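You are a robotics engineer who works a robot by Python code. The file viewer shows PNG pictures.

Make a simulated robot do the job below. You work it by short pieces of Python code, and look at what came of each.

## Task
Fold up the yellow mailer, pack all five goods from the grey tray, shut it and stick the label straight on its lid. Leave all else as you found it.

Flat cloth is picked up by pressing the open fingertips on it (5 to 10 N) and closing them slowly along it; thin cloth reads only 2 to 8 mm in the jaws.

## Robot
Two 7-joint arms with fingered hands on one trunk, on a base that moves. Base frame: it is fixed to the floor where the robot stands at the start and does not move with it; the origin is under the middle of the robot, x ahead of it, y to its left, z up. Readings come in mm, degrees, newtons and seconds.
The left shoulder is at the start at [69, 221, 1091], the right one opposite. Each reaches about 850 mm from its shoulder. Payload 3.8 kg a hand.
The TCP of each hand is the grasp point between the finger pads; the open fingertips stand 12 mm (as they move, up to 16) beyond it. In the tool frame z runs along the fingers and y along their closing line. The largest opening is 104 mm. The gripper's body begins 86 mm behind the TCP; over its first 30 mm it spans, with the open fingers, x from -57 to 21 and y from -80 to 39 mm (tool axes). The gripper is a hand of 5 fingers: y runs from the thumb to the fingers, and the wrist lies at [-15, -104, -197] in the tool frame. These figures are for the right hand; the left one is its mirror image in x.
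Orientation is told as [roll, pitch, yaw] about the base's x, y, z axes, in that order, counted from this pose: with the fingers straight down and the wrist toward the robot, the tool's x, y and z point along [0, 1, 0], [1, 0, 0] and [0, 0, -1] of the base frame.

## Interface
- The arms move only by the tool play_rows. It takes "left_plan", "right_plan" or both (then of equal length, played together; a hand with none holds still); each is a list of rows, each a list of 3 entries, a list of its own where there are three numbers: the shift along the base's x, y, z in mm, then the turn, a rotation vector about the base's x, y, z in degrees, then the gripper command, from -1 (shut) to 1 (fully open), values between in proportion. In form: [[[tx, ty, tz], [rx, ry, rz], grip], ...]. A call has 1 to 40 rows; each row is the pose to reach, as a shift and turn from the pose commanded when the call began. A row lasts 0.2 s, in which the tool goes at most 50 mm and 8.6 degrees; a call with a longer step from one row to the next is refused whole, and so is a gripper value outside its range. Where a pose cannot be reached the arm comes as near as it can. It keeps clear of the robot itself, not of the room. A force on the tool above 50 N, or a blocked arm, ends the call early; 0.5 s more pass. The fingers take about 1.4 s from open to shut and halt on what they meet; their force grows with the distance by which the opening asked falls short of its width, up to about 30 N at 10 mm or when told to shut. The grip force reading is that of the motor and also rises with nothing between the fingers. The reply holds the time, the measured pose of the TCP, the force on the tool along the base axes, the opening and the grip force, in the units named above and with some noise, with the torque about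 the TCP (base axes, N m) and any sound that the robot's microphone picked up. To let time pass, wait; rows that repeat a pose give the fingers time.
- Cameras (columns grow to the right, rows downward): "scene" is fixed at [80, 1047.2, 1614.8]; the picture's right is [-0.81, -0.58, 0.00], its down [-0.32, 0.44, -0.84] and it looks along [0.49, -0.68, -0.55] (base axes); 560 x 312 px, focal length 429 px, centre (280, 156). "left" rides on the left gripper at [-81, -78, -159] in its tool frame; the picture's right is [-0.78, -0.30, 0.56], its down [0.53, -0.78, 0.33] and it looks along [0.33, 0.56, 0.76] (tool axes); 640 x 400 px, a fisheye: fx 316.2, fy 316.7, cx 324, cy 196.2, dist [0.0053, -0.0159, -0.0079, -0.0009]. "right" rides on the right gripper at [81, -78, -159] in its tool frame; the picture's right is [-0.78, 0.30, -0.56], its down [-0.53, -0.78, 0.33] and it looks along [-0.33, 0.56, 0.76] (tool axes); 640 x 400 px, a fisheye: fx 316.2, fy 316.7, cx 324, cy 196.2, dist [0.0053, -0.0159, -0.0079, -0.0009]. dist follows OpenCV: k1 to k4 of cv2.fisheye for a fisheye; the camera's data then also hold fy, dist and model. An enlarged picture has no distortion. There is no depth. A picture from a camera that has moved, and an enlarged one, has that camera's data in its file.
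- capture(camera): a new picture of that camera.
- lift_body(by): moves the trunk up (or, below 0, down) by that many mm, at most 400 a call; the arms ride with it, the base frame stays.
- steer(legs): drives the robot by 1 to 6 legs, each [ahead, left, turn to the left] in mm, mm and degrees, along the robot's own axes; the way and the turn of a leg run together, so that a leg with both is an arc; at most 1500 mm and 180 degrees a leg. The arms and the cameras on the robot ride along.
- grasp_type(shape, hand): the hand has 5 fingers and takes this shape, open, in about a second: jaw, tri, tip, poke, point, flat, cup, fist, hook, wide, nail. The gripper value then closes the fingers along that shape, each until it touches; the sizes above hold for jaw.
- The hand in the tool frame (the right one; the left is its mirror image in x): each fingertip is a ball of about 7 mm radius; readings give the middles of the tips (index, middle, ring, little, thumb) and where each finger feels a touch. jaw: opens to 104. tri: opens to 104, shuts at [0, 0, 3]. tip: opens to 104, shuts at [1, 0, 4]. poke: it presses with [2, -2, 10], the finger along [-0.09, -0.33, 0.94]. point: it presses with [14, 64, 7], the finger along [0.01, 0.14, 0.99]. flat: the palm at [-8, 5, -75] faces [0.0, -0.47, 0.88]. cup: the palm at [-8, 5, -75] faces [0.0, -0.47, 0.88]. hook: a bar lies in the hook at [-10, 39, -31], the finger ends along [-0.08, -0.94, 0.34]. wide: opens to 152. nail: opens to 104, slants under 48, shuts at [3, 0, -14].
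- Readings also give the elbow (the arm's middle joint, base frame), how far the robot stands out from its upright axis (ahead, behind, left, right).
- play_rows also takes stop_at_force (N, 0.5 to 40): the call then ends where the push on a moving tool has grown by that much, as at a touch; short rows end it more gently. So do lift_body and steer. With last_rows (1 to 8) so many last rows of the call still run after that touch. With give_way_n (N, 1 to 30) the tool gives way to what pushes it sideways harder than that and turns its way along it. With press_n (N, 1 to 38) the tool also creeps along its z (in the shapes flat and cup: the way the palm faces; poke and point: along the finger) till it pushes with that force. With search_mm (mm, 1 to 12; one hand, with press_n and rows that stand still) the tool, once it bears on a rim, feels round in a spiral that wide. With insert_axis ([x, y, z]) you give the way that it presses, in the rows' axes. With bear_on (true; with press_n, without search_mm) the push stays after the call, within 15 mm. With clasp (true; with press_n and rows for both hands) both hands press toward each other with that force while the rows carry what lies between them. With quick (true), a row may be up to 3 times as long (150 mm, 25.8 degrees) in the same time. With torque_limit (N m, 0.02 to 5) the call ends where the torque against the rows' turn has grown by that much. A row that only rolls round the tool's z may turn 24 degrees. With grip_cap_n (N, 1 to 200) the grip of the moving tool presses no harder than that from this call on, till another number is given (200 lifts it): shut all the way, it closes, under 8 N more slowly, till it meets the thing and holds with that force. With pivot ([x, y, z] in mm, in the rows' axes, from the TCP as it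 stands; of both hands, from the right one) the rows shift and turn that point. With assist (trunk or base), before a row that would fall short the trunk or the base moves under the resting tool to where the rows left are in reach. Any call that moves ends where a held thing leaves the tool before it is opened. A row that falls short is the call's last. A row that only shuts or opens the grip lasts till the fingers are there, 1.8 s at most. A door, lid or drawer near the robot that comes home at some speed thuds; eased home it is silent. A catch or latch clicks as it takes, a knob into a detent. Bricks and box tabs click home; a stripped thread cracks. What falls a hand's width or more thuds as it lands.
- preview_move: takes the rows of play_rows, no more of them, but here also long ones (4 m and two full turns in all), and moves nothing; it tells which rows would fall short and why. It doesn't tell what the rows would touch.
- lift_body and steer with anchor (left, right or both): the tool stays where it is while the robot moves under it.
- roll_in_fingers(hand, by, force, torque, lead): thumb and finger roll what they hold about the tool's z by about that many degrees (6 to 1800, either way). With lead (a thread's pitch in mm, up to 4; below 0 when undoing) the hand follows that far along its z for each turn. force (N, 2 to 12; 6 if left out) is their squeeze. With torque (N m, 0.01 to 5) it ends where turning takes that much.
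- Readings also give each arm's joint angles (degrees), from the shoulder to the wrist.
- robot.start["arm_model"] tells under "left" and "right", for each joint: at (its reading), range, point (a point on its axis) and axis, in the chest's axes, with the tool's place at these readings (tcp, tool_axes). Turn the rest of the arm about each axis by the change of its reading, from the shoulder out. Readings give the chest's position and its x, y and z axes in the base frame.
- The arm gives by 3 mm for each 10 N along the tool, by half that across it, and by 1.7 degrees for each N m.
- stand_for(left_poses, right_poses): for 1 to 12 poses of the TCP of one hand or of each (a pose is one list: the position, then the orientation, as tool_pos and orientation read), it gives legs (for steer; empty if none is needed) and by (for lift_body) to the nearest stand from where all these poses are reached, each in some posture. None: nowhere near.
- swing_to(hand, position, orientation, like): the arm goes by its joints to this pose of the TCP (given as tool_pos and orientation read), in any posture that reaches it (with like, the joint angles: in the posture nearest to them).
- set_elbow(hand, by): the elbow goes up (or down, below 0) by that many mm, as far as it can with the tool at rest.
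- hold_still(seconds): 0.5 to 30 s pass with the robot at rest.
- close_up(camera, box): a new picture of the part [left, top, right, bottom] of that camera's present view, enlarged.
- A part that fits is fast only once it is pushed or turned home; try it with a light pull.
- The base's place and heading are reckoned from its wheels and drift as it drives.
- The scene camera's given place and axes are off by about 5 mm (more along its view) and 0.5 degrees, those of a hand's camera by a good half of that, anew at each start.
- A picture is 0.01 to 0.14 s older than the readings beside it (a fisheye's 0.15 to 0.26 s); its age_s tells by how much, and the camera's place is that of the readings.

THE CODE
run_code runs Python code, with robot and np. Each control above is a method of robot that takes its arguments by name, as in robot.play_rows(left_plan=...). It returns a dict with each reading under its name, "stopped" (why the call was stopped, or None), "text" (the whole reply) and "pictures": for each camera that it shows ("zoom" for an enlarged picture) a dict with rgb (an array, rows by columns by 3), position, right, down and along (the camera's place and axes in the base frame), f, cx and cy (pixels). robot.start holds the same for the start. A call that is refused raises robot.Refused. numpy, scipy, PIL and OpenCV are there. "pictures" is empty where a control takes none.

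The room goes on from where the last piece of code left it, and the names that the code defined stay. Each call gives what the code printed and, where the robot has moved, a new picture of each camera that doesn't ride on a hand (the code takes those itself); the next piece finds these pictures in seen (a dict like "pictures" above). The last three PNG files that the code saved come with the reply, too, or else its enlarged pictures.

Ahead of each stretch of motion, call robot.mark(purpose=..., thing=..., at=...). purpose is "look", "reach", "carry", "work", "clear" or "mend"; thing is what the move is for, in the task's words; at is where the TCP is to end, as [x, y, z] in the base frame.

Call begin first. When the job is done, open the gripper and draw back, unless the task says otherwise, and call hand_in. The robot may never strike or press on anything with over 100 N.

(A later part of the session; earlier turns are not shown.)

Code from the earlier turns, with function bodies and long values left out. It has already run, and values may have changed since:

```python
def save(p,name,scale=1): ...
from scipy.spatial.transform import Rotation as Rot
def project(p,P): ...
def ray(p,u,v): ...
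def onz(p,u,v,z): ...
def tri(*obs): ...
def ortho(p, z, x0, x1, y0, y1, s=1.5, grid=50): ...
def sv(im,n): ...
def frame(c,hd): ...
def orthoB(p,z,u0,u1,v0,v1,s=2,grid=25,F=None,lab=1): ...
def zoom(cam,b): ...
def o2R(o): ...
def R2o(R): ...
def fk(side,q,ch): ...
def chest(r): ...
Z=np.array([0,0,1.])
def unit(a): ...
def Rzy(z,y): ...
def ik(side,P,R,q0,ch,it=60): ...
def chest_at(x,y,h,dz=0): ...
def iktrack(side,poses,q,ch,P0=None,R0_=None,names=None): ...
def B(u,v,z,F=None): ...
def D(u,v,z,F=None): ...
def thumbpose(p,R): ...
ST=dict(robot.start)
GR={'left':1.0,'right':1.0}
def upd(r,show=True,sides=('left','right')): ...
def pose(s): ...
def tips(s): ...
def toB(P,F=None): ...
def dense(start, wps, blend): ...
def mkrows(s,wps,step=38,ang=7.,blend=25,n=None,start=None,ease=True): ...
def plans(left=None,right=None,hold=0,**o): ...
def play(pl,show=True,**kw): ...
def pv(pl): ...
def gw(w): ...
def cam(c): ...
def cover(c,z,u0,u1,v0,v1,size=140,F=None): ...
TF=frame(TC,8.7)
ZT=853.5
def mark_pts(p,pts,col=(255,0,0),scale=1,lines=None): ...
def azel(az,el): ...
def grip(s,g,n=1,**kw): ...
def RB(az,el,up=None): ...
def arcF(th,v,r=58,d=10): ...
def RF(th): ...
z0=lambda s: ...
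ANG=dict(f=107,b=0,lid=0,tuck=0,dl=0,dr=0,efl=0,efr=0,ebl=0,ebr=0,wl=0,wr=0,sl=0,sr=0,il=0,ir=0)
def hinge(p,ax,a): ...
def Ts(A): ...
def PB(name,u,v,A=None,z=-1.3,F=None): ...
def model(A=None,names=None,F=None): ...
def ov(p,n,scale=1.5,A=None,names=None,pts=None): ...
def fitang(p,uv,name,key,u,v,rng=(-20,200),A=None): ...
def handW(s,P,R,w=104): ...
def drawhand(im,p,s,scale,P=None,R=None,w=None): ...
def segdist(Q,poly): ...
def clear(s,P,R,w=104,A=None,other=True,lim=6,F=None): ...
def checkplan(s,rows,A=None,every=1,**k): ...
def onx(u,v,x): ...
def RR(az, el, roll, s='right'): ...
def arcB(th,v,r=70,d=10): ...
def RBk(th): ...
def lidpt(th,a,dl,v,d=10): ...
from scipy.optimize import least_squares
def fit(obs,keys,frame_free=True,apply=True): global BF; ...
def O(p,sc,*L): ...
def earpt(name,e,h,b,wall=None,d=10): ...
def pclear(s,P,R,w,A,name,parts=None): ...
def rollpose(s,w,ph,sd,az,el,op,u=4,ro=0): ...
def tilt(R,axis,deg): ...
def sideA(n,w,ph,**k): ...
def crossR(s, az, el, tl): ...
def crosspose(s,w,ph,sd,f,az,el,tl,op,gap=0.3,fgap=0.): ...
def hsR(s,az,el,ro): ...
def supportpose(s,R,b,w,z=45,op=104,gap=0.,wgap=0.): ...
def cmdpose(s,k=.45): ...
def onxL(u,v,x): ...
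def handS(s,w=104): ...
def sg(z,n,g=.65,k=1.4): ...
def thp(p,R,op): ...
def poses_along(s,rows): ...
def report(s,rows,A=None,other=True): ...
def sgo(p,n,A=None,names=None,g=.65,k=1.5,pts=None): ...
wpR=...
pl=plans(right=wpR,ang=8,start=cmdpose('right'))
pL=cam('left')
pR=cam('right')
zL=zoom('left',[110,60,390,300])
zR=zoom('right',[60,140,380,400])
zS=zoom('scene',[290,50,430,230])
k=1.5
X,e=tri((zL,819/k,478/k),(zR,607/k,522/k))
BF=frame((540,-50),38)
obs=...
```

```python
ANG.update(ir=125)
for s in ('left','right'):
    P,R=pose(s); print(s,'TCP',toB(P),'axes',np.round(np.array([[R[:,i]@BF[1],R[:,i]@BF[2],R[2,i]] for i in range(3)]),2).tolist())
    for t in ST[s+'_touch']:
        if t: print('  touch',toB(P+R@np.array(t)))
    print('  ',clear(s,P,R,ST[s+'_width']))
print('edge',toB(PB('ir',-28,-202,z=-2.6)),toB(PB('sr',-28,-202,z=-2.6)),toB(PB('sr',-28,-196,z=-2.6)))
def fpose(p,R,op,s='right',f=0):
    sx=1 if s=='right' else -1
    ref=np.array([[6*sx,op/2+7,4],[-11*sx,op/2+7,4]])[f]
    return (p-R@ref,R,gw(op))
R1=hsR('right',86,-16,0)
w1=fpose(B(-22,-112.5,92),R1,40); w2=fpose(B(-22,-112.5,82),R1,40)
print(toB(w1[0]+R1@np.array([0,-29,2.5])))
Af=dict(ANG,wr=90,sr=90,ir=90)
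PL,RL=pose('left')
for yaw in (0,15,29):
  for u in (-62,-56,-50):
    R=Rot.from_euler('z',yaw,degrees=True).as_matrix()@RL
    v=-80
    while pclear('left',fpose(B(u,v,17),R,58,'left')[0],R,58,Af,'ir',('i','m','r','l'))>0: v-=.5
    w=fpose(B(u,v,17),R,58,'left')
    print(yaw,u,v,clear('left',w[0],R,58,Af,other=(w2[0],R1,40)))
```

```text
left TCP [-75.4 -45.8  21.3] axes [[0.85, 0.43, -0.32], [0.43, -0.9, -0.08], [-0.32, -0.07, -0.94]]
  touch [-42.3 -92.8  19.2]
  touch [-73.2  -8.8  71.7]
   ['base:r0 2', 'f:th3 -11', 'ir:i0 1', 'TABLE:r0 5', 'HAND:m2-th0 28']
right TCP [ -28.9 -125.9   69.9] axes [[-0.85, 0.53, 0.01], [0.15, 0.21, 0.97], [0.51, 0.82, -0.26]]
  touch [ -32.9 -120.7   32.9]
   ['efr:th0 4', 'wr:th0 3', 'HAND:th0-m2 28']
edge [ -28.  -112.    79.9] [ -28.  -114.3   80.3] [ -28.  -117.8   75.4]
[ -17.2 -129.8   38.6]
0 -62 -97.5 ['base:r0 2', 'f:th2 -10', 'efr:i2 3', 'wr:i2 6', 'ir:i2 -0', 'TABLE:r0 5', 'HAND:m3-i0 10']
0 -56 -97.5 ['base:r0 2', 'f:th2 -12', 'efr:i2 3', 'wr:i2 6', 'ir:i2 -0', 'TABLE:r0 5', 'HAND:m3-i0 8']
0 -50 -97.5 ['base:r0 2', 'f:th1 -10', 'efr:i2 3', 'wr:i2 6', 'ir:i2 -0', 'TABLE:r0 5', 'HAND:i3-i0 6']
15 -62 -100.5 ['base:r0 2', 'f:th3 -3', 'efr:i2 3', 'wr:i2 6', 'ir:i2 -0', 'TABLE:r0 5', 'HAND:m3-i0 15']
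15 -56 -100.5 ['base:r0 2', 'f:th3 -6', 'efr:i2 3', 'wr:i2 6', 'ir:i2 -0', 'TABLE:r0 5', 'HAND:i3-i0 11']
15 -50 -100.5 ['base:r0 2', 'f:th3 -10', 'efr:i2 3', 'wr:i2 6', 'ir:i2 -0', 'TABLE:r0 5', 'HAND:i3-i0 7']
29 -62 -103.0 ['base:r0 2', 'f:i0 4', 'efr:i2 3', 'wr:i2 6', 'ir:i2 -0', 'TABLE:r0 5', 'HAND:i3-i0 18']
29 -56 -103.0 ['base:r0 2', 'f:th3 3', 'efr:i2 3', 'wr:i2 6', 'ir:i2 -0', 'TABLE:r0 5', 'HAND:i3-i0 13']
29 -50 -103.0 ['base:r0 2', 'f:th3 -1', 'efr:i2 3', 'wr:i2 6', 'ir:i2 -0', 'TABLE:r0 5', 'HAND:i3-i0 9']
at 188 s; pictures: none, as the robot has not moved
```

```python
def hh(a,b):
    X,r,N=handW('left',*a); Y,r2,N2=handW('right',*b)
    d=np.linalg.norm(X[:,None]-Y[None],axis=2)-r[:,None]-r2[None]; i,j=np.unravel_index(d.argmin(),d.shape); return round(float(d[i,j]),1),N[i],N2[j]
R1=hsR('right',86,-18,12); w2=fpose(B(4,-112.5,83),R1,40,f=1)
print('thumb',toB(w2[0]+R1@np.array([0,-29,2.5])),'index',toB(w2[0]+R1@np.array([6,27,4])))
for yaw in (15,29,42):
 for tl in (0,12,22):
  for u in (-58,-48):
    R=Rot.from_rotvec(-tl*BF[1],degrees=True).as_matrix()@Rot.from_euler('z',yaw,degrees=True).as_matrix()@RL
    z=14
    while pclear('left',fpose(B(u,-100,z),R,58,'left')[0],R,58,Af,'base',('i','m','r','l'))<2: z+=.5
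    v=-80
    while pclear('left',fpose(B(u,v,z),R,58,'left')[0],R,58,Af,'ir',('i','m','r','l'))>0: v-=.5
    w=fpose(B(u,v,z),R,58,'left')
    print(yaw,tl,u,v,z,clear('left',w[0],R,58,Af,other=False,lim=3),hh((w[0],R,58),(w2[0],R1,40)),'th',toB(w[0]+R@np.array([0,-36,3])))
```

```text
thumb [ -19.6 -128.5   33.5] index [ -12.5 -110.3   86.4]
15 0 -58 -100.5 17.0 ['base:r0 2', 'f:th3 -6', 'efr:i2 3', 'ir:i2 -0'] (16.7, 'm2', 'th0') th [-99.9 -41.8  21.6]
15 0 -48 -100.5 17.0 ['base:r0 2', 'f:th3 -12', 'efr:i2 3', 'ir:i2 -0'] (11.4, 'i3', 'i0') th [-89.9 -41.8  21.6]
15 12 -58 -105.0 21.5 ['base:r0 2', 'f:th3 -10', 'efr:i1 3', 'ir:i1 -0'] (17.6, 'm2', 'th0') th [-99.9 -46.7  13.8]
15 12 -48 -105.0 21.5 ['base:r0 2', 'f:th3 -12', 'efr:i1 3', 'ir:i1 -0'] (15.0, 'm2', 'th0') th [-89.9 -46.7  13.8]
15 22 -58 -105.5 24.5 ['base:r0 2', 'f:th3 -14', 'efr:i0 3', 'ir:i0 -0'] (19.5, 'm2', 'th0') th [-99.9 -49.4   6.7]
15 22 -48 -105.5 24.5 ['base:r0 2', 'f:th3 -12', 'efr:i0 3', 'ir:i0 -0'] (16.3, 'm1', 'th0') th [-89.9 -49.4   6.7]
29 0 -58 -103.0 17.0 ['base:r0 2', 'efr:i2 3', 'ir:i2 -0'] (21.5, 'm2', 'th0') th [-112.9  -56.2   21.6]
29 0 -48 -103.0 17.0 ['base:r0 2', 'f:th3 -2', 'efr:i2 3', 'ir:i2 -0'] (13.7, 'i3', 'i0') th [-102.9  -56.2   21.6]
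29 12 -58 -105.5 22.5 ['base:r0 2', 'f:th3 -1', 'efr:i0 3', 'ir:i0 -0'] (23.4, 'm2', 'th0') th [-112.9  -58.8   17.2]
29 12 -48 -105.5 22.5 ['base:r0 2', 'f:th3 -8', 'efr:i0 3', 'ir:i0 -0'] (17.2, 'i1', 'th0') th [-102.9  -58.8   17.2]
29 22 -58 -105.5 26.5 ['base:r0 2', 'f:th3 -9', 'efr:i0 3', 'ir:i0 -0'] (24.9, 'm1', 'th0') th [-112.9  -60.4   13.2]
29 22 -48 -105.5 26.5 ['base:r0 2', 'f:th3 -13', 'efr:i0 3', 'ir:i0 -0'] (19.3, 'i1', 'th0') th [-102.9  -60.4   13.2]
42 0 -58 -105.0 17.0 ['base:r0 2', 'efr:i1 3', 'ir:i1 -0'] (22.4, 'i2', 'th0') th [-122.   -71.7   21.6]
42 0 -48 -105.0 17.0 ['base:r0 2', 'efr:i1 3', 'ir:i1 -0'] (15.4, 'i2', 'th0') th [-112.   -71.7   21.6]
42 12 -58 -105.5 23.0 ['base:r0 2', 'efr:i0 3', 'ir:i0 -0'] (25.5, 'i1', 'th0') th [-122.   -72.    20.5]
42 12 -48 -105.5 23.0 ['base:r0 2', 'f:th3 2', 'efr:i0 3', 'ir:i0 -0'] (18.3, 'i1', 'th0') th [-112.   -72.    20.5]
42 22 -58 -105.5 28.0 ['base:r0 2', 'f:p31 -11', 'efr:i0 3', 'ir:i0 -0'] (27.3, 'i1', 'th0') th [-122.   -73.    19.8]
42 22 -48 -105.5 28.0 ['base:r0 2', 'f:p31 -7', 'efr:i0 3', 'ir:i0 -0'] (20.5, 'i1', 'th0') th [-112.   -73.    19.8]
at 188 s; pictures: none, as the robot has not moved
```

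```python
for az in (86,78,72):
    R1=hsR('right',az,-18,12)
    w1=fpose(B(4,-112.5,90),R1,40,f=1); w2=fpose(B(4,-112.5,82),R1,40,f=1)
    print(az,'thumb',toB(w2[0]+R1@np.array([0,-29,2.5])),'index',toB(w2[0]+R1@np.array([6,27,4])))
    pl=plans(right=[w1,w2],ang=6,blend=4,start=cmdpose('right')); pv(pl)
    iktrack('right',[w2[:2]],np.array(ST['right_joint angles']),chest())
```

```text
86 thumb [ -19.6 -128.5   32.5] index [ -12.5 -110.3   85.4]
rows 6 every row is in reach
right fingertips at the last pose, as now bent (base frame): [[607.0, -139.0, 939.0], [621.0, -130.0, 935.0], [637.0, -125.0, 933.0], [657.0, -126.0, 936.0], [610.0, -159.0, 884.0]]
Traceback (most recent call last):
  File "code86", line 6, in <module>
    iktrack('right',[w2[:2]],np.array(ST['right_joint angles']),chest())
                                                                ~~~~~^^
TypeError: chest() missing 1 required positional argument: 'r'
at 188 s; pictures: scene
```

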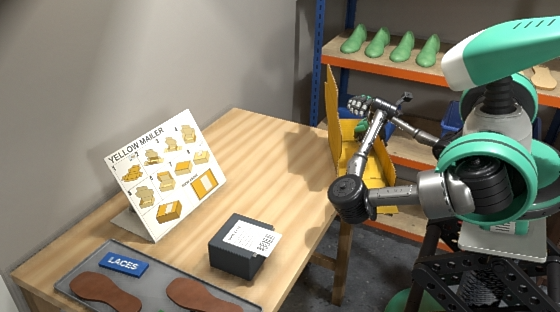

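```python
R1=hsR('right',86,-18,10)
w1=fpose(B(2,-112.5,90),R1,40,f=1); w2=fpose(B(2,-112,78),R1,40,f=1)
pl=plans(right=[w1,w2],ang=6,blend=4,step=6,start=cmdpose('right'))
report('right',pl['right_plan'])
robot.mark(purpose='work',thing='top of the right inner wall',at=w2[0].tolist())
r=play(pl,stop_at_force=12)
for s in ('left','right'): print(s,toB(tips(s)))
zL=zoom('left',[110,60,390,300]); pR=cam('right'); sgo(zL,'a.png',names=['wr','ir','f','b']); sg(pR,'b.png')
```

```text
0 40 ['efr:th0 4', 'wr:th0 3', 'HAND:th0-m2 28'] [[-27, -114, 95], [-12, -122, 94], [-30, -130, 43]]
1 40 ['efr:th0 4', 'wr:th0 3', 'HAND:th0-m2 28'] [[-24, -113, 94], [-9, -120, 94], [-28, -130, 43]]
2 40 ['efr:th0 4', 'wr:th0 3', 'ir:m0 6', 'HAND:th0-m2 29'] [[-22, -113, 94], [-6, -119, 93], [-26, -130, 43]]
3 40 ['efr:th0 4', 'wr:th0 3', 'ir:m0 4', 'HAND:th0-m2 29'] [[-19, -113, 94], [-3, -117, 92], [-24, -130, 42]]
4 40 ['efr:th0 4', 'wr:th0 3', 'ir:m0 2'] [[-17, -112, 93], [0, -116, 90], [-22, -130, 42]]
5 40 ['efr:th0 4', 'wr:r0 2', 'ir:m0 -2', 'HAND:i0-m3 30'] [[-15, -112, 89], [1, -114, 86], [-20, -130, 38]]
6 40 ['efr:th0 4', 'ebr:r0 5', 'wr:r0 -3', 'ir:m0 -7', 'HAND:i0-m3 28'] [[-15, -112, 84], [1, -114, 81], [-20, -130, 33]]
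7 40 ['efr:th0 4', 'ebr:r0 3', 'wr:r0 -5', 'ir:m0 -8', 'HAND:i0-m3 27'] [[-15, -112, 81], [1, -114, 78], [-20, -130, 30]]
t 190.1 stopped: None | right joints allow a turn about the tool's z of: [220.0, 0.0]
  L [519.3, -125.5, 875.3] [-18.7, 4.3, -26.0] F [-0.7, 4.8, 1.7] w 61.0 g 0.0 elb [402. 288. 965.] q [74, 8, -72, 107, 48, -78, 62]
     left_touch [[-10.2, 36.5, 5.8], [8.5, 55.8, -4.8], None, None, [1.7, -34.7, -50.8]]
  R [612.8, -149.0, 912.2] [28.1, -69.4, 94.7] F [-0.1, -1.9, 5.9] w 38.0 g 0.0 elb [ 409. -328.  920.] q [51, 35, -23, 52, 150, -115, -76]
     right_touch [[5.3, 20.0, 3.6], [-11.9, 25.3, 5.7], [-28.0, 26.0, 5.1], None, [2.2, -29.0, 12.3]]
left [[-63.5 -82.5  17.7]
 [-50.5 -74.9  11.9]
 [-34.9 -67.4  10.7]
 [-15.7 -61.6  16.5]
 [-91.5 -12.6  21.9]]
right [[ -14.3 -110.5   83.6]
 [   3.2 -110.8   83.4]
 [  19.2 -117.4   81.4]
 [  32.7 -130.6   82.8]
 [ -17.3 -127.3   34.5]]
at 190 s; pictures: scene, a.png, b.png
```

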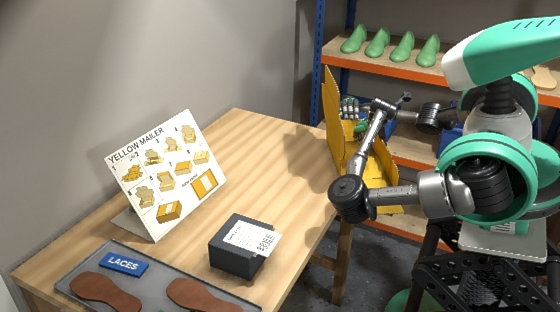

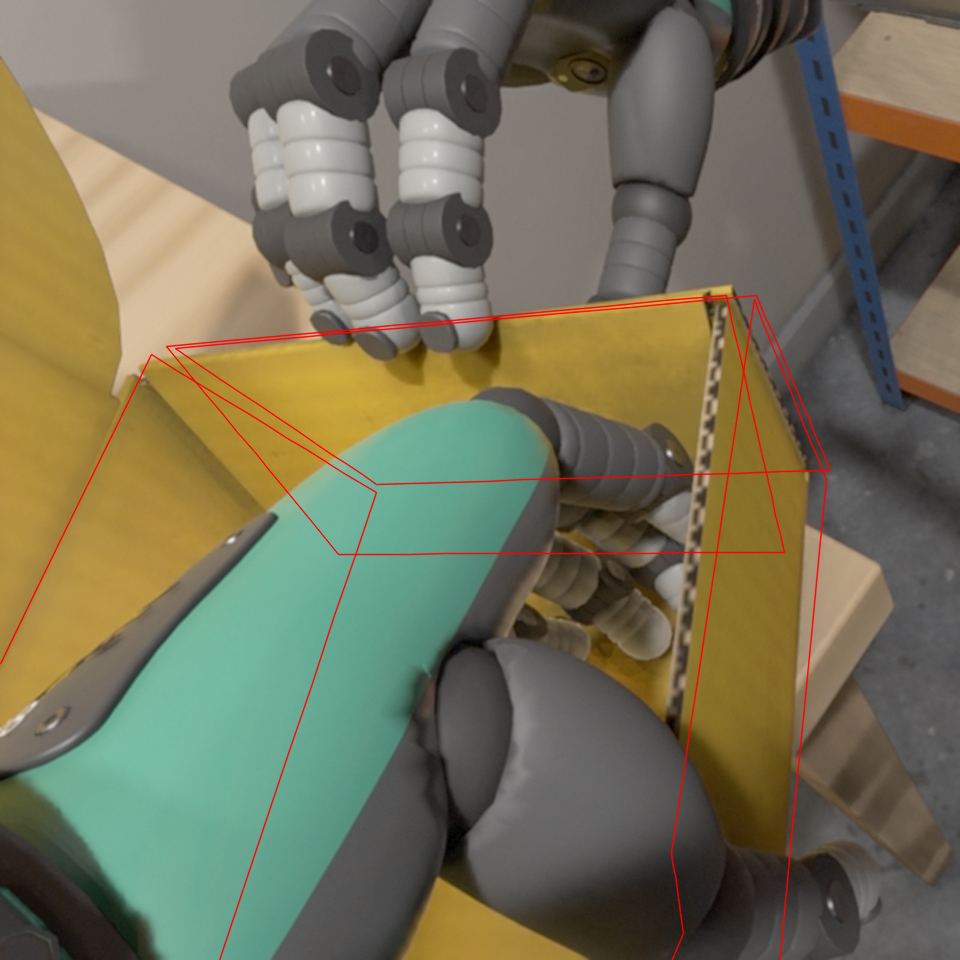

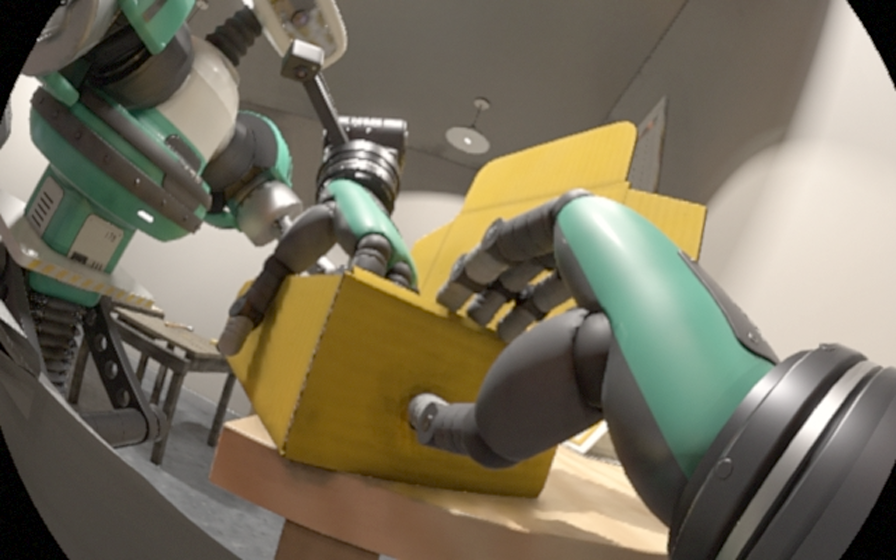

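```python
zR=zoom('right',[140,150,420,400]); sg(zR,'b.png',k=1.5); sg(zL,'a.png',k=1.5)
P,R=pose('right')
for t in ST['right_touch']:
    if t: print('  touch',toB(P+R@np.array(t)))
```

```text
touch [ -15.3 -112.5   77.2]
  touch [   2.7 -111.    78.6]
  touch [  18.6 -113.3   76.8]
  touch [ -21.2 -119.    28.1]
at 190 s; pictures: b.png, a.png
```

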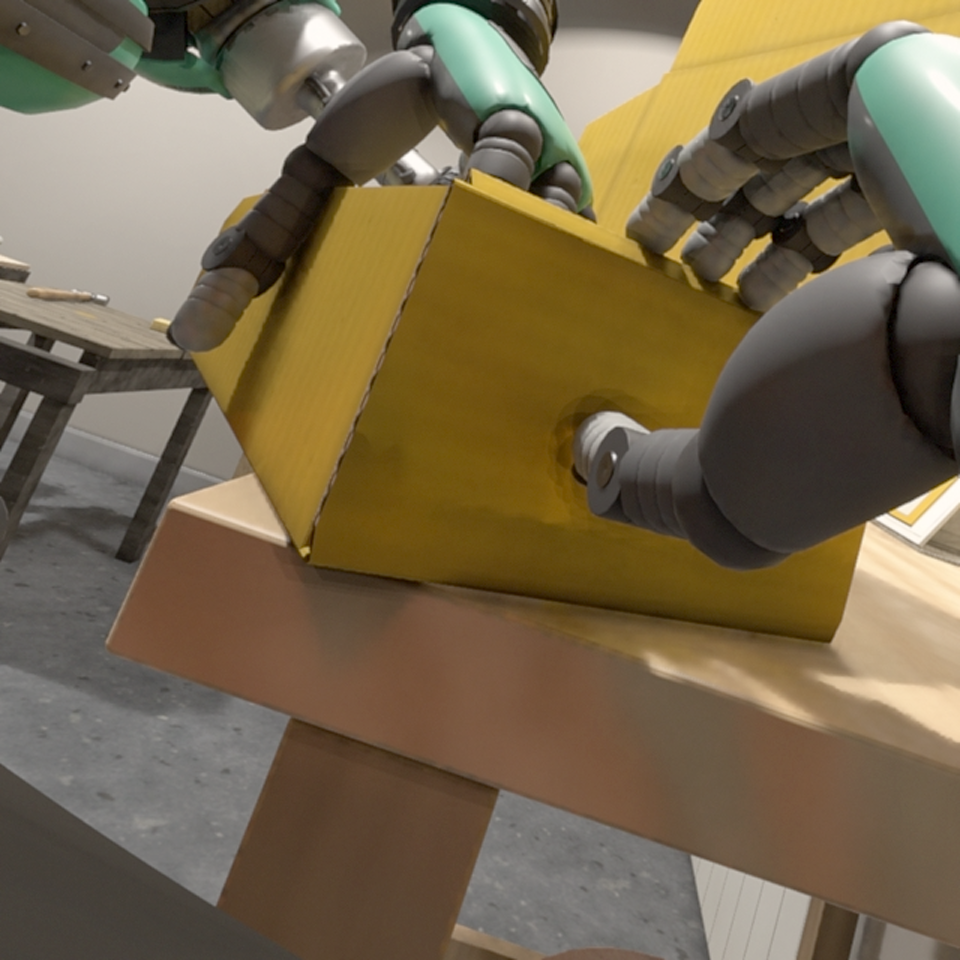

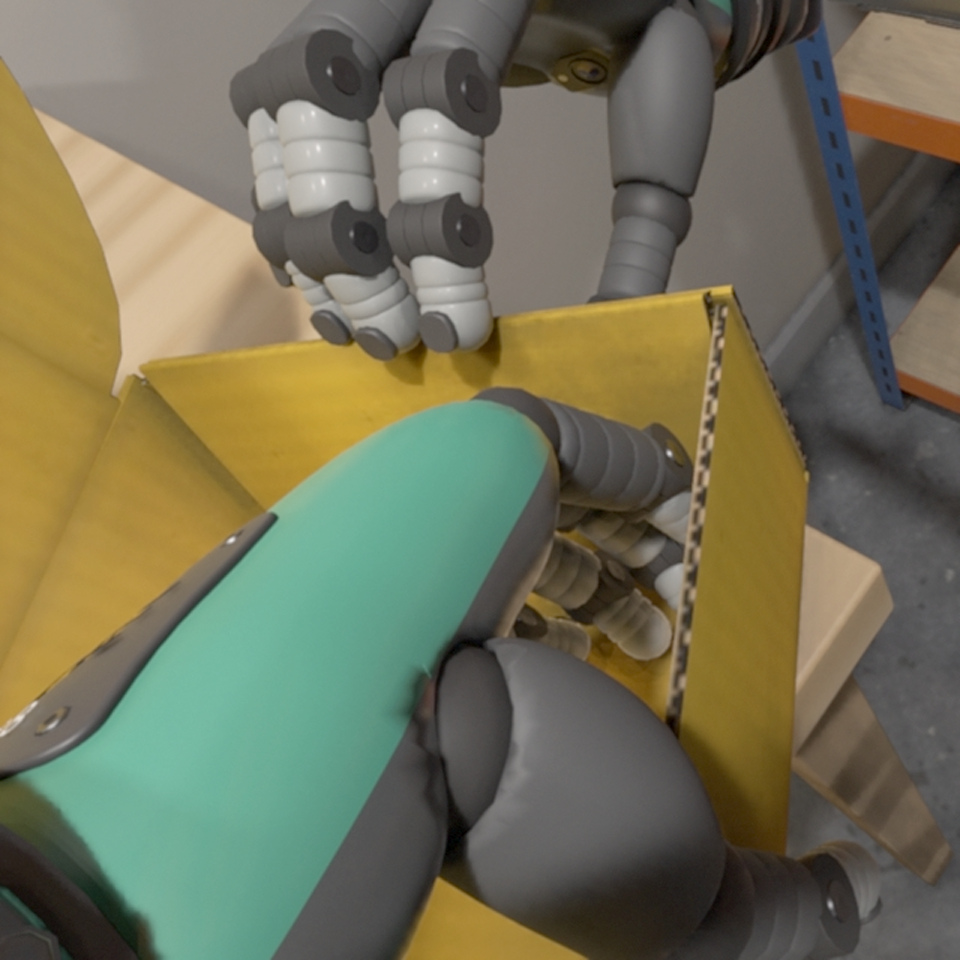

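```python
k=1.5
for nm,a,b in [('strip in front',(703,293),(470,170)),('outer top front',(731,288),(454,181)),('outer bottom front',(809,478),(310,564))]:
    X,e=tri((zL,a[0]/k,a[1]/k),(zR,b[0]/k,b[1]/k)); print(nm,toB(X),e)
obs=O(zL,k,('wr',-75.5,-196,731,289,-1.3),('wr',-75.5,-120,808,476,-1.3),('ir',-71,-202,704,293,-1.3),('ir',71,-202,141,367,-1.3),('b',149.5,-110,117,397,0))+O(zR,k,('wr',-75.5,-196,454,182,-1.3),('wr',75.5,-120,832,641,-2),('ir',-71,-202,470,171,-1.3))
fit(obs,['wr','sr','b'])
for s in ('left','right'): print(s,toB(tips(s)))
P,R=pose('right')
for t in ST['right_touch']:
    if t: print('  touch',toB(P+R@np.array(t)))
PL,RL=pose('left')
R=Rot.from_rotvec(-6*BF[1],degrees=True).as_matrix()@Rot.from_euler('z',31,degrees=True).as_matrix()@RL
Rm=Rot.from_rotvec(-3*BF[1],degrees=True).as_matrix()@Rot.from_euler('z',17,degrees=True).as_matrix()@RL
wl=[fpose(B(-61,-90,20),Rm,60,'left'),fpose(B(-59,-104,20),R,58,'left'),fpose(B(-59,-110,20),R,58,'left')]
pl=plans(left=wl,ang=6,step=8,blend=8,start=cmdpose('left'))
report('left',pl['left_plan'],dict(ANG,sr=70,ir=110)); pv(pl)
```

```text
strip in front [ -66.  -114.7   78.7] [0.4, 0.4]
outer top front [ -69.8 -119.4   74.2] [0.3, 0.3]
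outer bottom front [ -68.2 -119.7   -4.2] [0.6, 0.6]
frame [547.8 -40.7  40.2] {'wr': np.float64(91.2), 'sr': np.float64(44.9), 'b': np.float64(81.6)} res mm [0.7 1.3 1.3 1.1 0.2 0.7 1.  0.8]
left [[-68.1 -82.9  17.7]
 [-54.9 -75.8  11.9]
 [-39.  -68.9  10.7]
 [-19.6 -63.8  16.5]
 [-93.7 -12.1  21.9]]
right [[ -19.9 -112.7   83.6]
 [  -2.4 -113.6   83.4]
 [  13.3 -120.7   81.4]
 [  26.3 -134.4   82.8]
 [ -23.5 -129.4   34.5]]
  touch [ -21.  -114.7   77.2]
  touch [  -3.  -113.8   78.6]
  touch [  12.8 -116.6   76.8]
  touch [ -27.2 -121.    28.1]
0 60 ['base:r0 3', 'f:th3 -10', 'TABLE:r0 6', 'HAND:m3-i0 25'] [[-67, -84, 18], [-53, -76, 12], [-94, -15, 22]]
1 60 ['base:r0 4', 'f:th3 -6', 'HAND:m3-i0 25'] [[-64, -86, 19], [-51, -77, 13], [-98, -20, 22]]
2 60 ['base:r0 5', 'f:th3 -5', 'HAND:m3-i0 26'] [[-62, -88, 20], [-50, -78, 14], [-101, -25, 23]]
3 60 ['base:r0 5', 'f:th3 -3', 'HAND:i3-i0 24'] [[-60, -91, 21], [-49, -80, 15], [-105, -32, 22]]
4 59 ['base:r0 5', 'f:th3 0', 'HAND:i3-i0 22'] [[-59, -95, 21], [-48, -84, 15], [-108, -41, 22]]
5 58 ['base:r0 4', 'f:th3 2', 'ir:i1 4', 'HAND:i3-i0 20'] [[-59, -100, 21], [-49, -88, 14], [-111, -50, 21]]
6 58 ['base:r0 4', 'f:th3 3', 'efr:i1 2', 'wr:i1 5', 'ir:i1 -1', 'HAND:i3-i0 17'] [[-58, -106, 21], [-49, -93, 14], [-113, -59, 21]]
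7 58 ['base:r0 4', 'f:th3 3', 'efr:i1 -1', 'wr:i1 1', 'ir:i1 -5', 'HAND:i3-i0 15'] [[-58, -109, 21], [-49, -96, 14], [-113, -62, 21]]
rows 8 every row is in reach
left fingertips at the last pose, as now bent (base frame): [[574.0, -163.0, 875.0], [572.0, -148.0, 869.0], [572.0, -131.0, 864.0], [573.0, -112.0, 869.0], [500.0, -163.0, 875.0]]
at 190 s; pictures: scene
```

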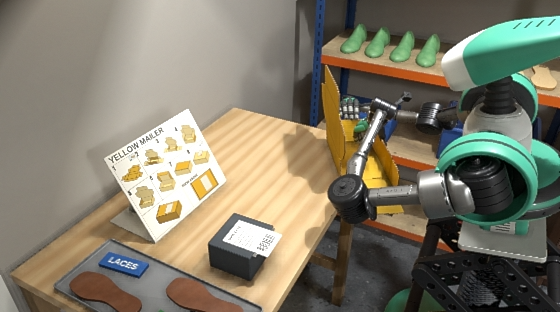

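```python
wl=[fpose(B(-61,-90,20),Rm,60,'left'),fpose(B(-59,-104,20),R if False else Rot.from_rotvec(-6*BF[1],degrees=True).as_matrix()@Rot.from_euler('z',31,degrees=True).as_matrix()@RL,58,'left')]
RL2=wl[1][1]; wl.append(fpose(B(-59,-109,19),RL2,58,'left'))
pl=plans(left=wl,ang=6,step=8,blend=8,start=cmdpose('left'))
n=len(pl['left_plan'])
pl['right_plan']=[[[0,0,-min(4,2*(i+1))],[0,0,0],GR['right']] for i in range(n)]
robot.mark(purpose='work',thing='right inner wall of the mailer',at=wl[-1][0].tolist())
r=play(pl)
for s in ('left','right'): print(s,toB(tips(s)))
pL=cam('left'); zR=zoom('right',[140,150,420,400]); sg(pL,'a.png'); sgo(zR,'b.png',names=['wr','ir','f'])
```

```text
t 192.6 stopped: None | left joints allow a turn about the tool's z of: [80.0, -90.0] / right joints allow a turn about the tool's z of: [220.0, 0.0]
  L [535.2, -159.0, 875.8] [-23.4, 1.0, 4.2] F [-2.1, 0.7, 1.0] w 55.1 g 0.0 elb [403. 241. 949.] q [72, -2, -76, 106, 26, -90, 95]
     left_touch [[-9.3, 40.7, 4.9], None, [31.3, 35.6, 8.1], None, None]
  R [613.9, -149.6, 911.7] [25.8, -69.5, 96.9] F [4.6, -3.2, 12.1] w 40.2 g 0.1 elb [ 412. -330.  919.] q [52, 35, -23, 51, 149, -116, -76]
     right_touch [None, [-11.8, 24.1, 2.9], [-30.5, 27.1, 6.6], None, [2.6, -31.9, 11.7]]
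left [[ -61.4 -106.1   19.2]
 [ -52.   -96.9   13.6]
 [ -42.1  -83.1   10.8]
 [ -30.5  -69.1   15.9]
 [-116.2  -62.2   19.9]]
right [[ -19.8 -113.7   83. ]
 [  -3.6 -116.1   81.2]
 [  12.3 -122.9   81. ]
 [  26.5 -135.4   83. ]
 [ -24.1 -131.9   29.5]]
at 193 s; pictures: scene, a.png, b.png
```

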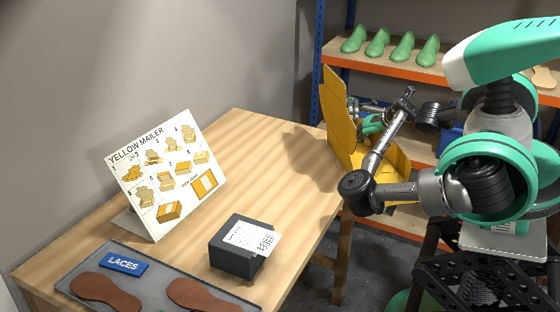

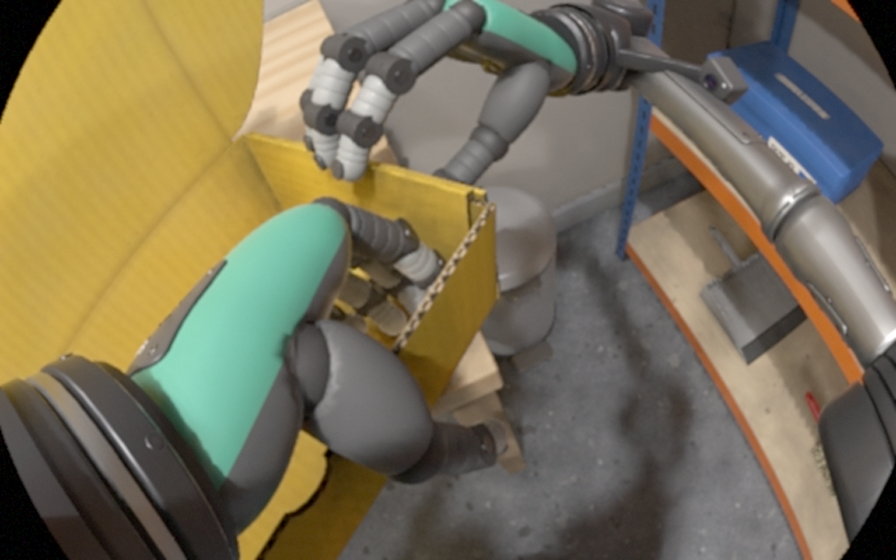

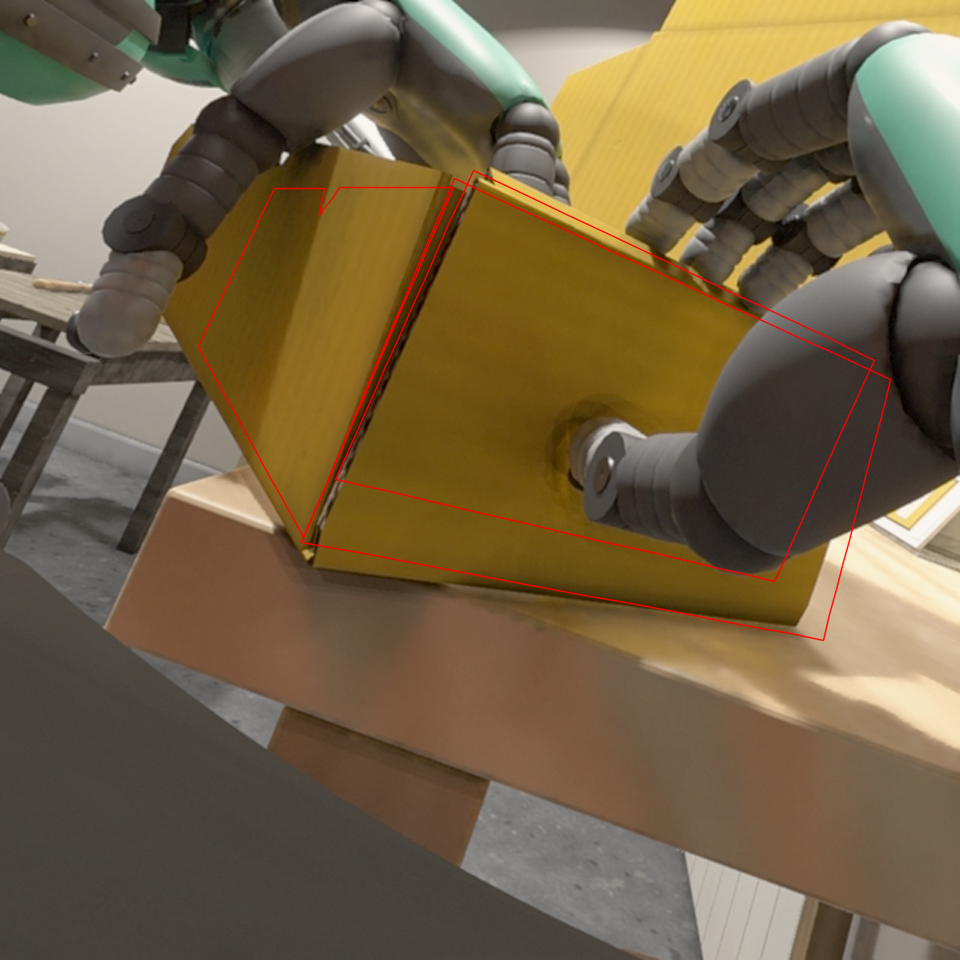

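```python
zL=zoom('left',[150,70,390,310]); zS=zoom('scene',[290,50,430,230])
sg(zL,'a.png',k=1.5); sg(zR,'b.png',k=1.5); sgo(zS,'c.png',g=.8)
```

```text
at 193 s; pictures: a.png, b.png, c.png
```

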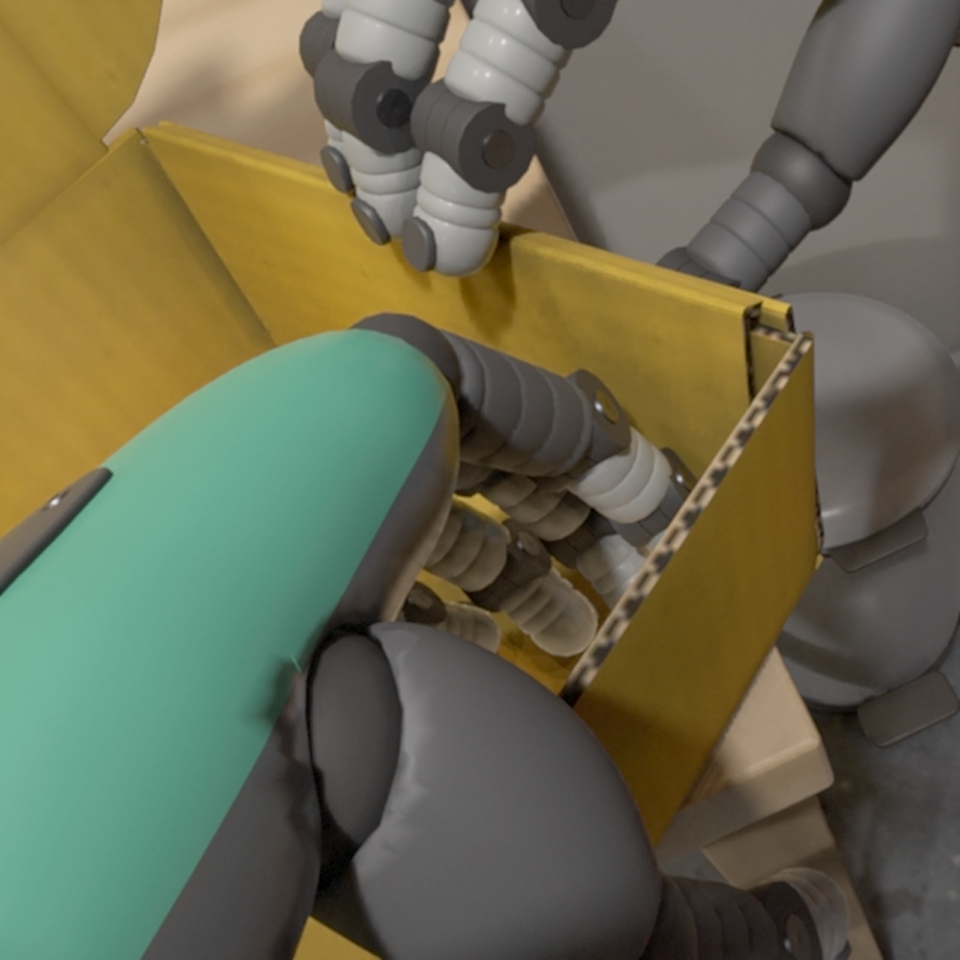

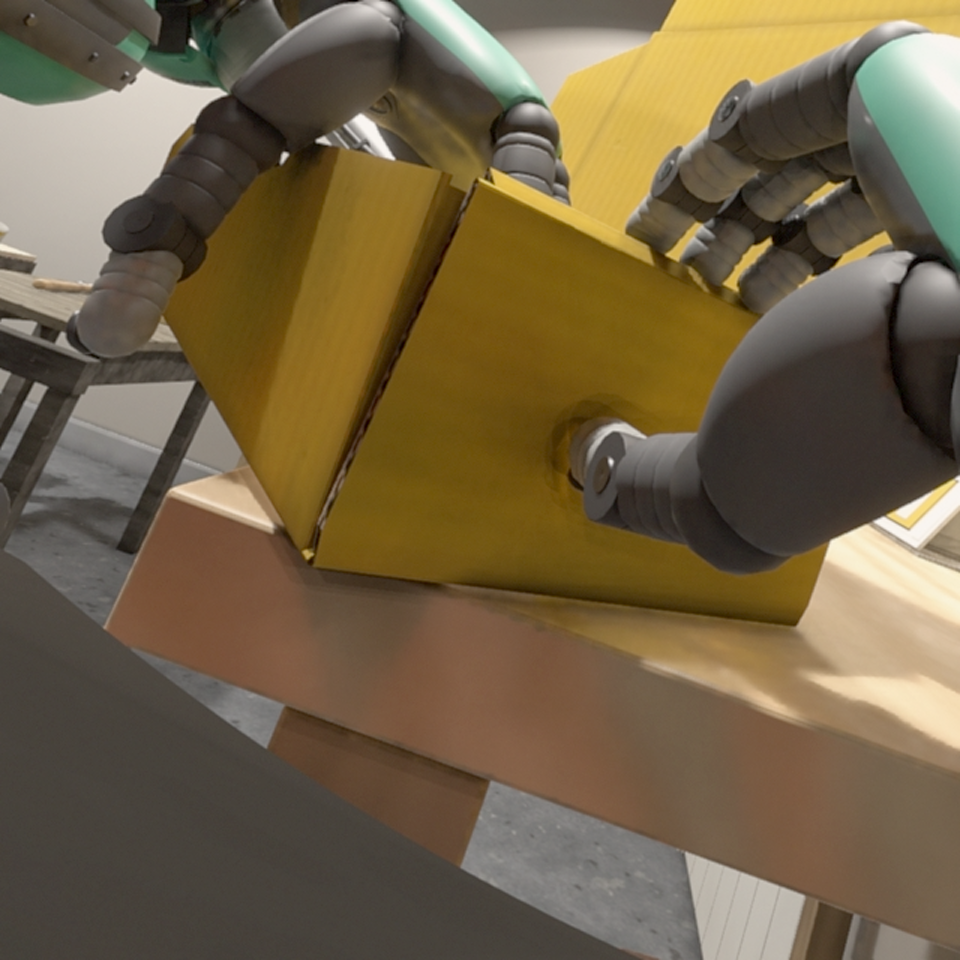

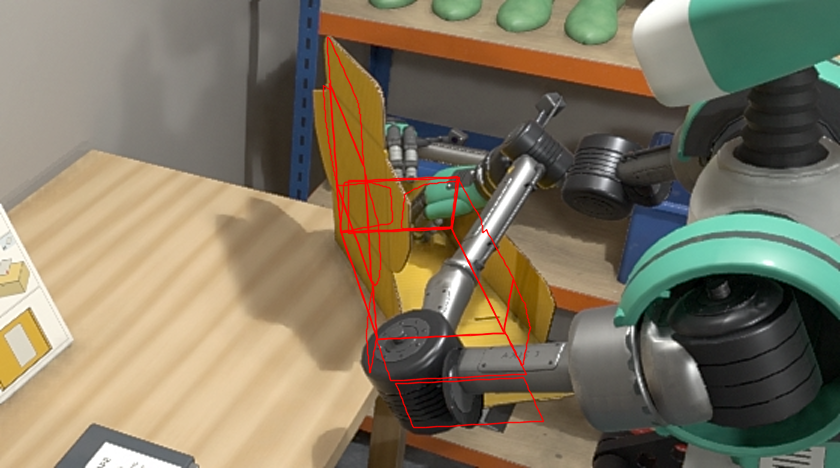

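```python
def fit6(obs,keys,apply=True):
    global BF,TILT
    hd0=np.degrees(np.arctan2(BF[1][1],BF[1][0])); x0=np.r_[BF[0][:2],hd0,0,0,0,[ANG[k] for k in keys]]
    def W(x,n,u,v,zz):
        A=dict(ANG); A.update(zip(keys,x[6:])); q=(Ts(A)[n]@np.array([u,v,zz,1]))[:3]
        return np.array([x[0],x[1],ZT+x[3]])+Rot.from_euler('xyz',[x[4],x[5],x[2]],degrees=True).apply(q)
    def res(x):
        e=[]
        for o in obs:
            p,n,u,v,px,py=o[:6]; X=W(x,n,u,v,o[6] if len(o)>6 else -1.3); e+=list((project(p,X)[0]-[px,py])*np.linalg.norm(X-p['position'])/p['f'])
        return np.r_[e,(x-x0)*.02]
    s=least_squares(res,x0,loss='soft_l1',f_scale=2); x=s.x
    print('frame',np.round(x[:3],1),'dz,roll(u),pitch(v)',np.round(x[3:6],1),dict(zip(keys,np.round(x[6:],1).tolist())),'res',np.round(np.linalg.norm(s.fun[:2*len(obs)].reshape(-1,2),axis=1),1))
    if apply: BF=frame(x[:2],x[2]); ANG.update(zip(keys,map(float,x[6:])))
    return x
obs=O(zL,k,('wr',-75.5,-196,791,307),('wr',75.5,-196,162,124),('wr',-75.5,-120,823,553),('ir',-71,-202,747,307),('ir',71,-202,140,130),('b',149.5,-110,106,146,0),('f',-149,-117,809,336))+O(zR,k,('wr',-75.5,-196,478,181),('wr',75.5,-120,797,625,-2),('wr',-75.5,-120,316,565,-2),('ir',-71,-202,491,170),('f',-149,-117,446,173),('f',-149,-11,318,146),('f',-74.5,117,165,317,-2))
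x=fit6(obs,['wr','sr','b','f'])
for s in ('left','right'):
    print(s,toB(tips(s)).tolist()); P,R=pose(s)
    for t in ST[s+'_touch']:
        if t: print('  touch',toB(P+R@np.array(t)))
print('centre in TF',toB(B(0,0,0),TF),'corner in BF',toB(TF[0]+Z*851))
```

```text
frame [539.2 -47.4  45.8] dz,roll(u),pitch(v) [6.1 2.8 0. ] {'wr': 91.3, 'sr': 51.1, 'b': 78.5, 'f': 84.9} res [3.2 0.8 0.4 2.8 2.9 1.1 1.3 0.3 2.8 2.2 0.4 0.8 4.3 7.3]
left [[-60.7, -101.2, 19.2], [-50.4, -92.9, 13.6], [-39.3, -80.1, 10.8], [-26.3, -67.4, 15.9], [-110.9, -52.2, 19.9]]
  touch [ -59.3 -109.8   20.8]
  touch [-39.5 -79.3   1.8]
right [[-20.0, -112.8, 83.0], [-4.1, -116.8, 81.2], [11.0, -125.1, 81.0], [24.0, -138.9, 83.0], [-26.1, -130.5, 29.5]]
  touch [  -4.1 -118.5   78.1]
  touch [  15.2 -118.9   76.9]
  touch [ -28.5 -122.    25. ]
centre in TF [ 21.8 123.6   0. ] corner in BF [-91.9 -85.5  -2.5]
at 193 s; pictures: none, as the robot has not moved
```

```python
for w in (8,40,104):
    S,N=handS('right',w); print(w,[(n,np.round(s).astype(int).tolist()) for n,s in zip(N,S) if n[0] in 'it' or n[0]=='p'])
```

```text
8 [('th0', [0, -11, 2, 8]), ('th1', [0, -15, 0, 8]), ('th1', [0, -18, -3, 9]), ('th1', [0, -22, -6, 9]), ('th1', [0, -26, -9, 10]), ('th2', [0, -30, -15, 10]), ('th2', [0, -34, -21, 10]), ('th2', [0, -38, -27, 11]), ('th2', [0, -42, -33, 11]), ('th3', [0, -37, -45, 12]), ('th3', [0, -31, -56, 14]), ('th3', [0, -26, -67, 15]), ('th3', [0, -20, -78, 16]), ('i0', [6, 11, 4, 8]), ('i1', [7, 16, -2, 8]), ('i1', [7, 22, -8, 8]), ('i2', [8, 25, -14, 9]), ('i2', [9, 29, -20, 10]), ('i2', [10, 32, -26, 10]), ('i3', [10, 31, -34, 10]), ('i3', [11, 31, -43, 10]), ('i3', [11, 31, -52, 11]), ('i3', [12, 30, -61, 11]), ('i3', [12, 30, -70, 11]), ('p10', [9, 17, -84, 14]), ('p11', [8, 9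, -89, 14]), ('p11', [8, 0, -93, 15]), ('p11', [8, -8, -98, 15]), ('p11', [7, -16, -103, 15]), ('p11', [6, -25, -107, 16]), ('p11', [6, -33, -112, 16]), ('p20', [-16, 17, -86, 14]), ('p21', [-16, 9, -90, 15]), ('p21', [-16, 0, -95, 15]), ('p21', [-16, -8, -99, 16]), ('p21', [-16, -16, -103, 17]), ('p21', [-16, -25, -108, 17]), ('p21', [-16, -33, -112, 18]), ('p30', [-43, 11, -88, 14]), ('p31', [-42, 3, -92, 14]), ('p31', [-42, -4, -96, 15]), ('p31', [-42, -12, -100, 15]), ('p31', [-41, -20, -104, 15]), ('p31', [-40, -27, -108, 16]), ('p31', [-40, -35, -112, 16])]
40 [('th0', [0, -27, 2, 8]), ('th1', [0, -30, -1, 8]), ('th1', [0, -32, -5, 9]), ('th1', [0, -34, -9, 9]), ('th1', [0, -37, -13, 10]), ('th2', [0, -39, -19, 10]), ('th2', [0, -40, -26, 10]), ('th2', [0, -42, -33, 11]), ('th2', [0, -44, -39, 11]), ('th3', [0, -38, -49, 12]), ('th3', [0, -32, -59, 14]), ('th3', [0, -26, -68, 15]), ('th3', [0, -20, -78, 16]), ('i0', [6, 27, 4, 8]), ('i1', [7, 30, -3, 8]), ('i1', [7, 34, -10, 8]), ('i2', [9, 36, -19, 9]), ('i2', [10, 39, -28, 10]), ('i3', [10, 37, -36, 10]), ('i3', [11, 35, -45, 10]), ('i3', [11, 34, -53, 11]), ('i3', [12, 32, -62, 11]), ('i3', [12, 30, -70, 11]), ('p10', [9, 17, -84, 14]), ('p11', [8, 9, -89, 14]), ('p11', [8, 0, -93, 15]), ('p11', [8, -8, -98, 15]), ('p11', [7, -16, -103, 15]), ('p11', [6, -25, -107, 16]), ('p11', [6, -33, -112, 16]), ('p20', [-16, 17, -86, 14]), ('p21', [-16, 9, -90, 15]), ('p21', [-16, 0, -95, 15]), ('p21', [-16, -8, -99, 16]), ('p21', [-16, -16, -103, 17]), ('p21', [-16, -25, -108, 17]), ('p21', [-16, -33, -112, 18]), ('p30', [-43, 11, -88, 14]), ('p31', [-42, 3, -92, 14]), ('p31', [-42, -4, -96, 15]), ('p31', [-42, -12, -100, 15]), ('p31', [-41, -20, -104, 15]), ('p31', [-40, -27, -108, 16]), ('p31', [-40, -35, -112, 16])]
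104 [('th0', [0, -59, 2, 8]), ('th1', [0, -58, -2, 8]), ('th1', [0, -56, -7, 9]), ('th1', [0, -54, -11, 9]), ('th1', [0, -53, -16, 10]), ('th2', [0, -50, -23, 10]), ('th2', [0, -46, -30, 10]), ('th2', [0, -42, -37, 11]), ('th2', [0, -39, -44, 11]), ('th3', [0, -34, -52, 12]), ('th3', [0, -30, -61, 14]), ('th3', [0, -25, -70, 15]), ('th3', [0, -20, -78, 16]), ('i0', [6, 59, 4, 8]), ('i1', [7, 58, -4, 8]), ('i1', [8, 58, -13, 8]), ('i2', [9, 56, -20, 9]), ('i2', [9, 55, -26, 10]), ('i2', [10, 53, -33, 10]), ('i3', [10, 48, -40, 10]), ('i3', [11, 44, -48, 10]), ('i3', [11, 39, -55, 11]), ('i3', [12, 35, -63, 11]), ('i3', [12, 30, -70, 11]), ('p10', [9, 17, -84, 14]), ('p11', [8, 9, -89, 14]), ('p11', [8, 0, -93, 15]), ('p11', [8, -8, -98, 15]), ('p11', [7, -16, -103, 15]), ('p11', [6, -25, -107, 16]), ('p11', [6, -33, -112, 16]), ('p20', [-16, 17, -86, 14]), ('p21', [-16, 9, -90, 15]), ('p21', [-16, 0, -95, 15]), ('p21', [-16, -8, -99, 16]), ('p21', [-16, -16, -103, 17]), ('p21', [-16, -25, -108, 17]), ('p21', [-16, -33, -112, 18]), ('p30', [-43, 11, -88, 14]), ('p31', [-42, 3, -92, 14]), ('p31', [-42, -4, -96, 15]), ('p31', [-42, -12, -100, 15]), ('p31', [-41, -20, -104, 15]), ('p31', [-40, -27, -108, 16]), ('p31', [-40, -35, -112, 16])]
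at 193 s; pictures: none, as the robot has not moved
```

```python
PL,RL=pose('left'); PR,RRr=pose('right')
print('left axes',np.round(np.array([[RL[:,i]@BF[1],RL[:,i]@BF[2],RL[2,i]] for i in range(3)]),2).tolist())
Af=dict(ANG,wr=89,sr=90,ir=90,f=88)
for yaw in (5,15,25):
 for tl in (0,8,14):
  for u in (-32,):
    R=Rot.from_rotvec(-tl*BF[1],degrees=True).as_matrix()@Rot.from_euler('z',yaw,degrees=True).as_matrix()@RL
    z=14
    while pclear('left',fpose(B(u,-100,z),R,104,'left')[0],R,104,Af,'base',('i','m','r','l'))<4: z+=.5
    v=-80
    while pclear('left',fpose(B(u,v,z),R,104,'left')[0],R,104,Af,'ir',('i','m','r','l'))>0: v-=.5
    w=fpose(B(u,v,z),R,104,'left')
    print(yaw,tl,u,v,z,clear('left',w[0],R,104,Af,other=False,lim=5),hh((w[0],R,104),(PR,RRr,40)),'th',toB(w[0]+R@np.array([0,-59,3])))
    if tl==8: print('   ',robot.preview_move(**plans(left=[w]))['text'].split('\n')[0])
```

```text
left axes [[0.6, 0.69, -0.4], [0.75, -0.66, -0.02], [-0.28, -0.29, -0.92]]
5 0 -32 -106.0 21.5 ['base:r0 4', 'f:th3 -5', 'efr:i0 2', 'ir:i0 -0'] (11.0, 'i1', 'th0') th [-123.2  -30.9   22.1]
5 8 -32 -106.0 25.0 ['base:r0 4', 'f:th3 -9', 'efr:i0 2', 'ir:i0 -0'] (10.5, 'i0', 'th0') th [-123.2  -31.6   15.1]
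    every row is in reach
5 14 -32 -106.0 27.5 ['base:r0 4', 'f:th3 -15', 'efr:i0 2', 'ir:i0 -0'] (9.9, 'i0', 'th0') th [-123.2  -33.     9.9]
15 0 -32 -106.0 21.5 ['base:r0 4', 'f:th3 4', 'efr:i0 2', 'ir:i0 -0'] (11.2, 'i1', 'th0') th [-134.9  -47.9   22.1]
15 8 -32 -106.0 25.5 ['base:r0 4', 'f:th3 -0', 'efr:i0 2', 'ir:i0 -0'] (10.3, 'i0', 'th0') th [-134.9  -48.4   18. ]
    every row is in reach
15 14 -32 -106.0 28.5 ['base:r0 4', 'f:th3 -4', 'efr:i0 2', 'ir:i0 -0'] (9.7, 'i0', 'th0') th [-134.9  -49.5   15. ]
25 0 -32 -106.0 21.5 ['base:r0 4', 'efr:i0 2', 'ir:i0 -0'] (11.4, 'i1', 'th0') th [-143.4  -66.7   22.1]
25 8 -32 -106.0 26.0 ['base:r0 4', 'f:p31 1', 'efr:i0 2', 'ir:i0 -0'] (10.2, 'i0', 'th0') th [-143.4  -67.    21.1]
    every row is in reach
25 14 -32 -106.0 29.0 ['base:r0 4', 'f:p31 -9', 'efr:i0 2', 'ir:i0 -0'] (9.7, 'i0', 'th0') th [-143.4  -67.7   20.1]
at 193 s; pictures: scene
```

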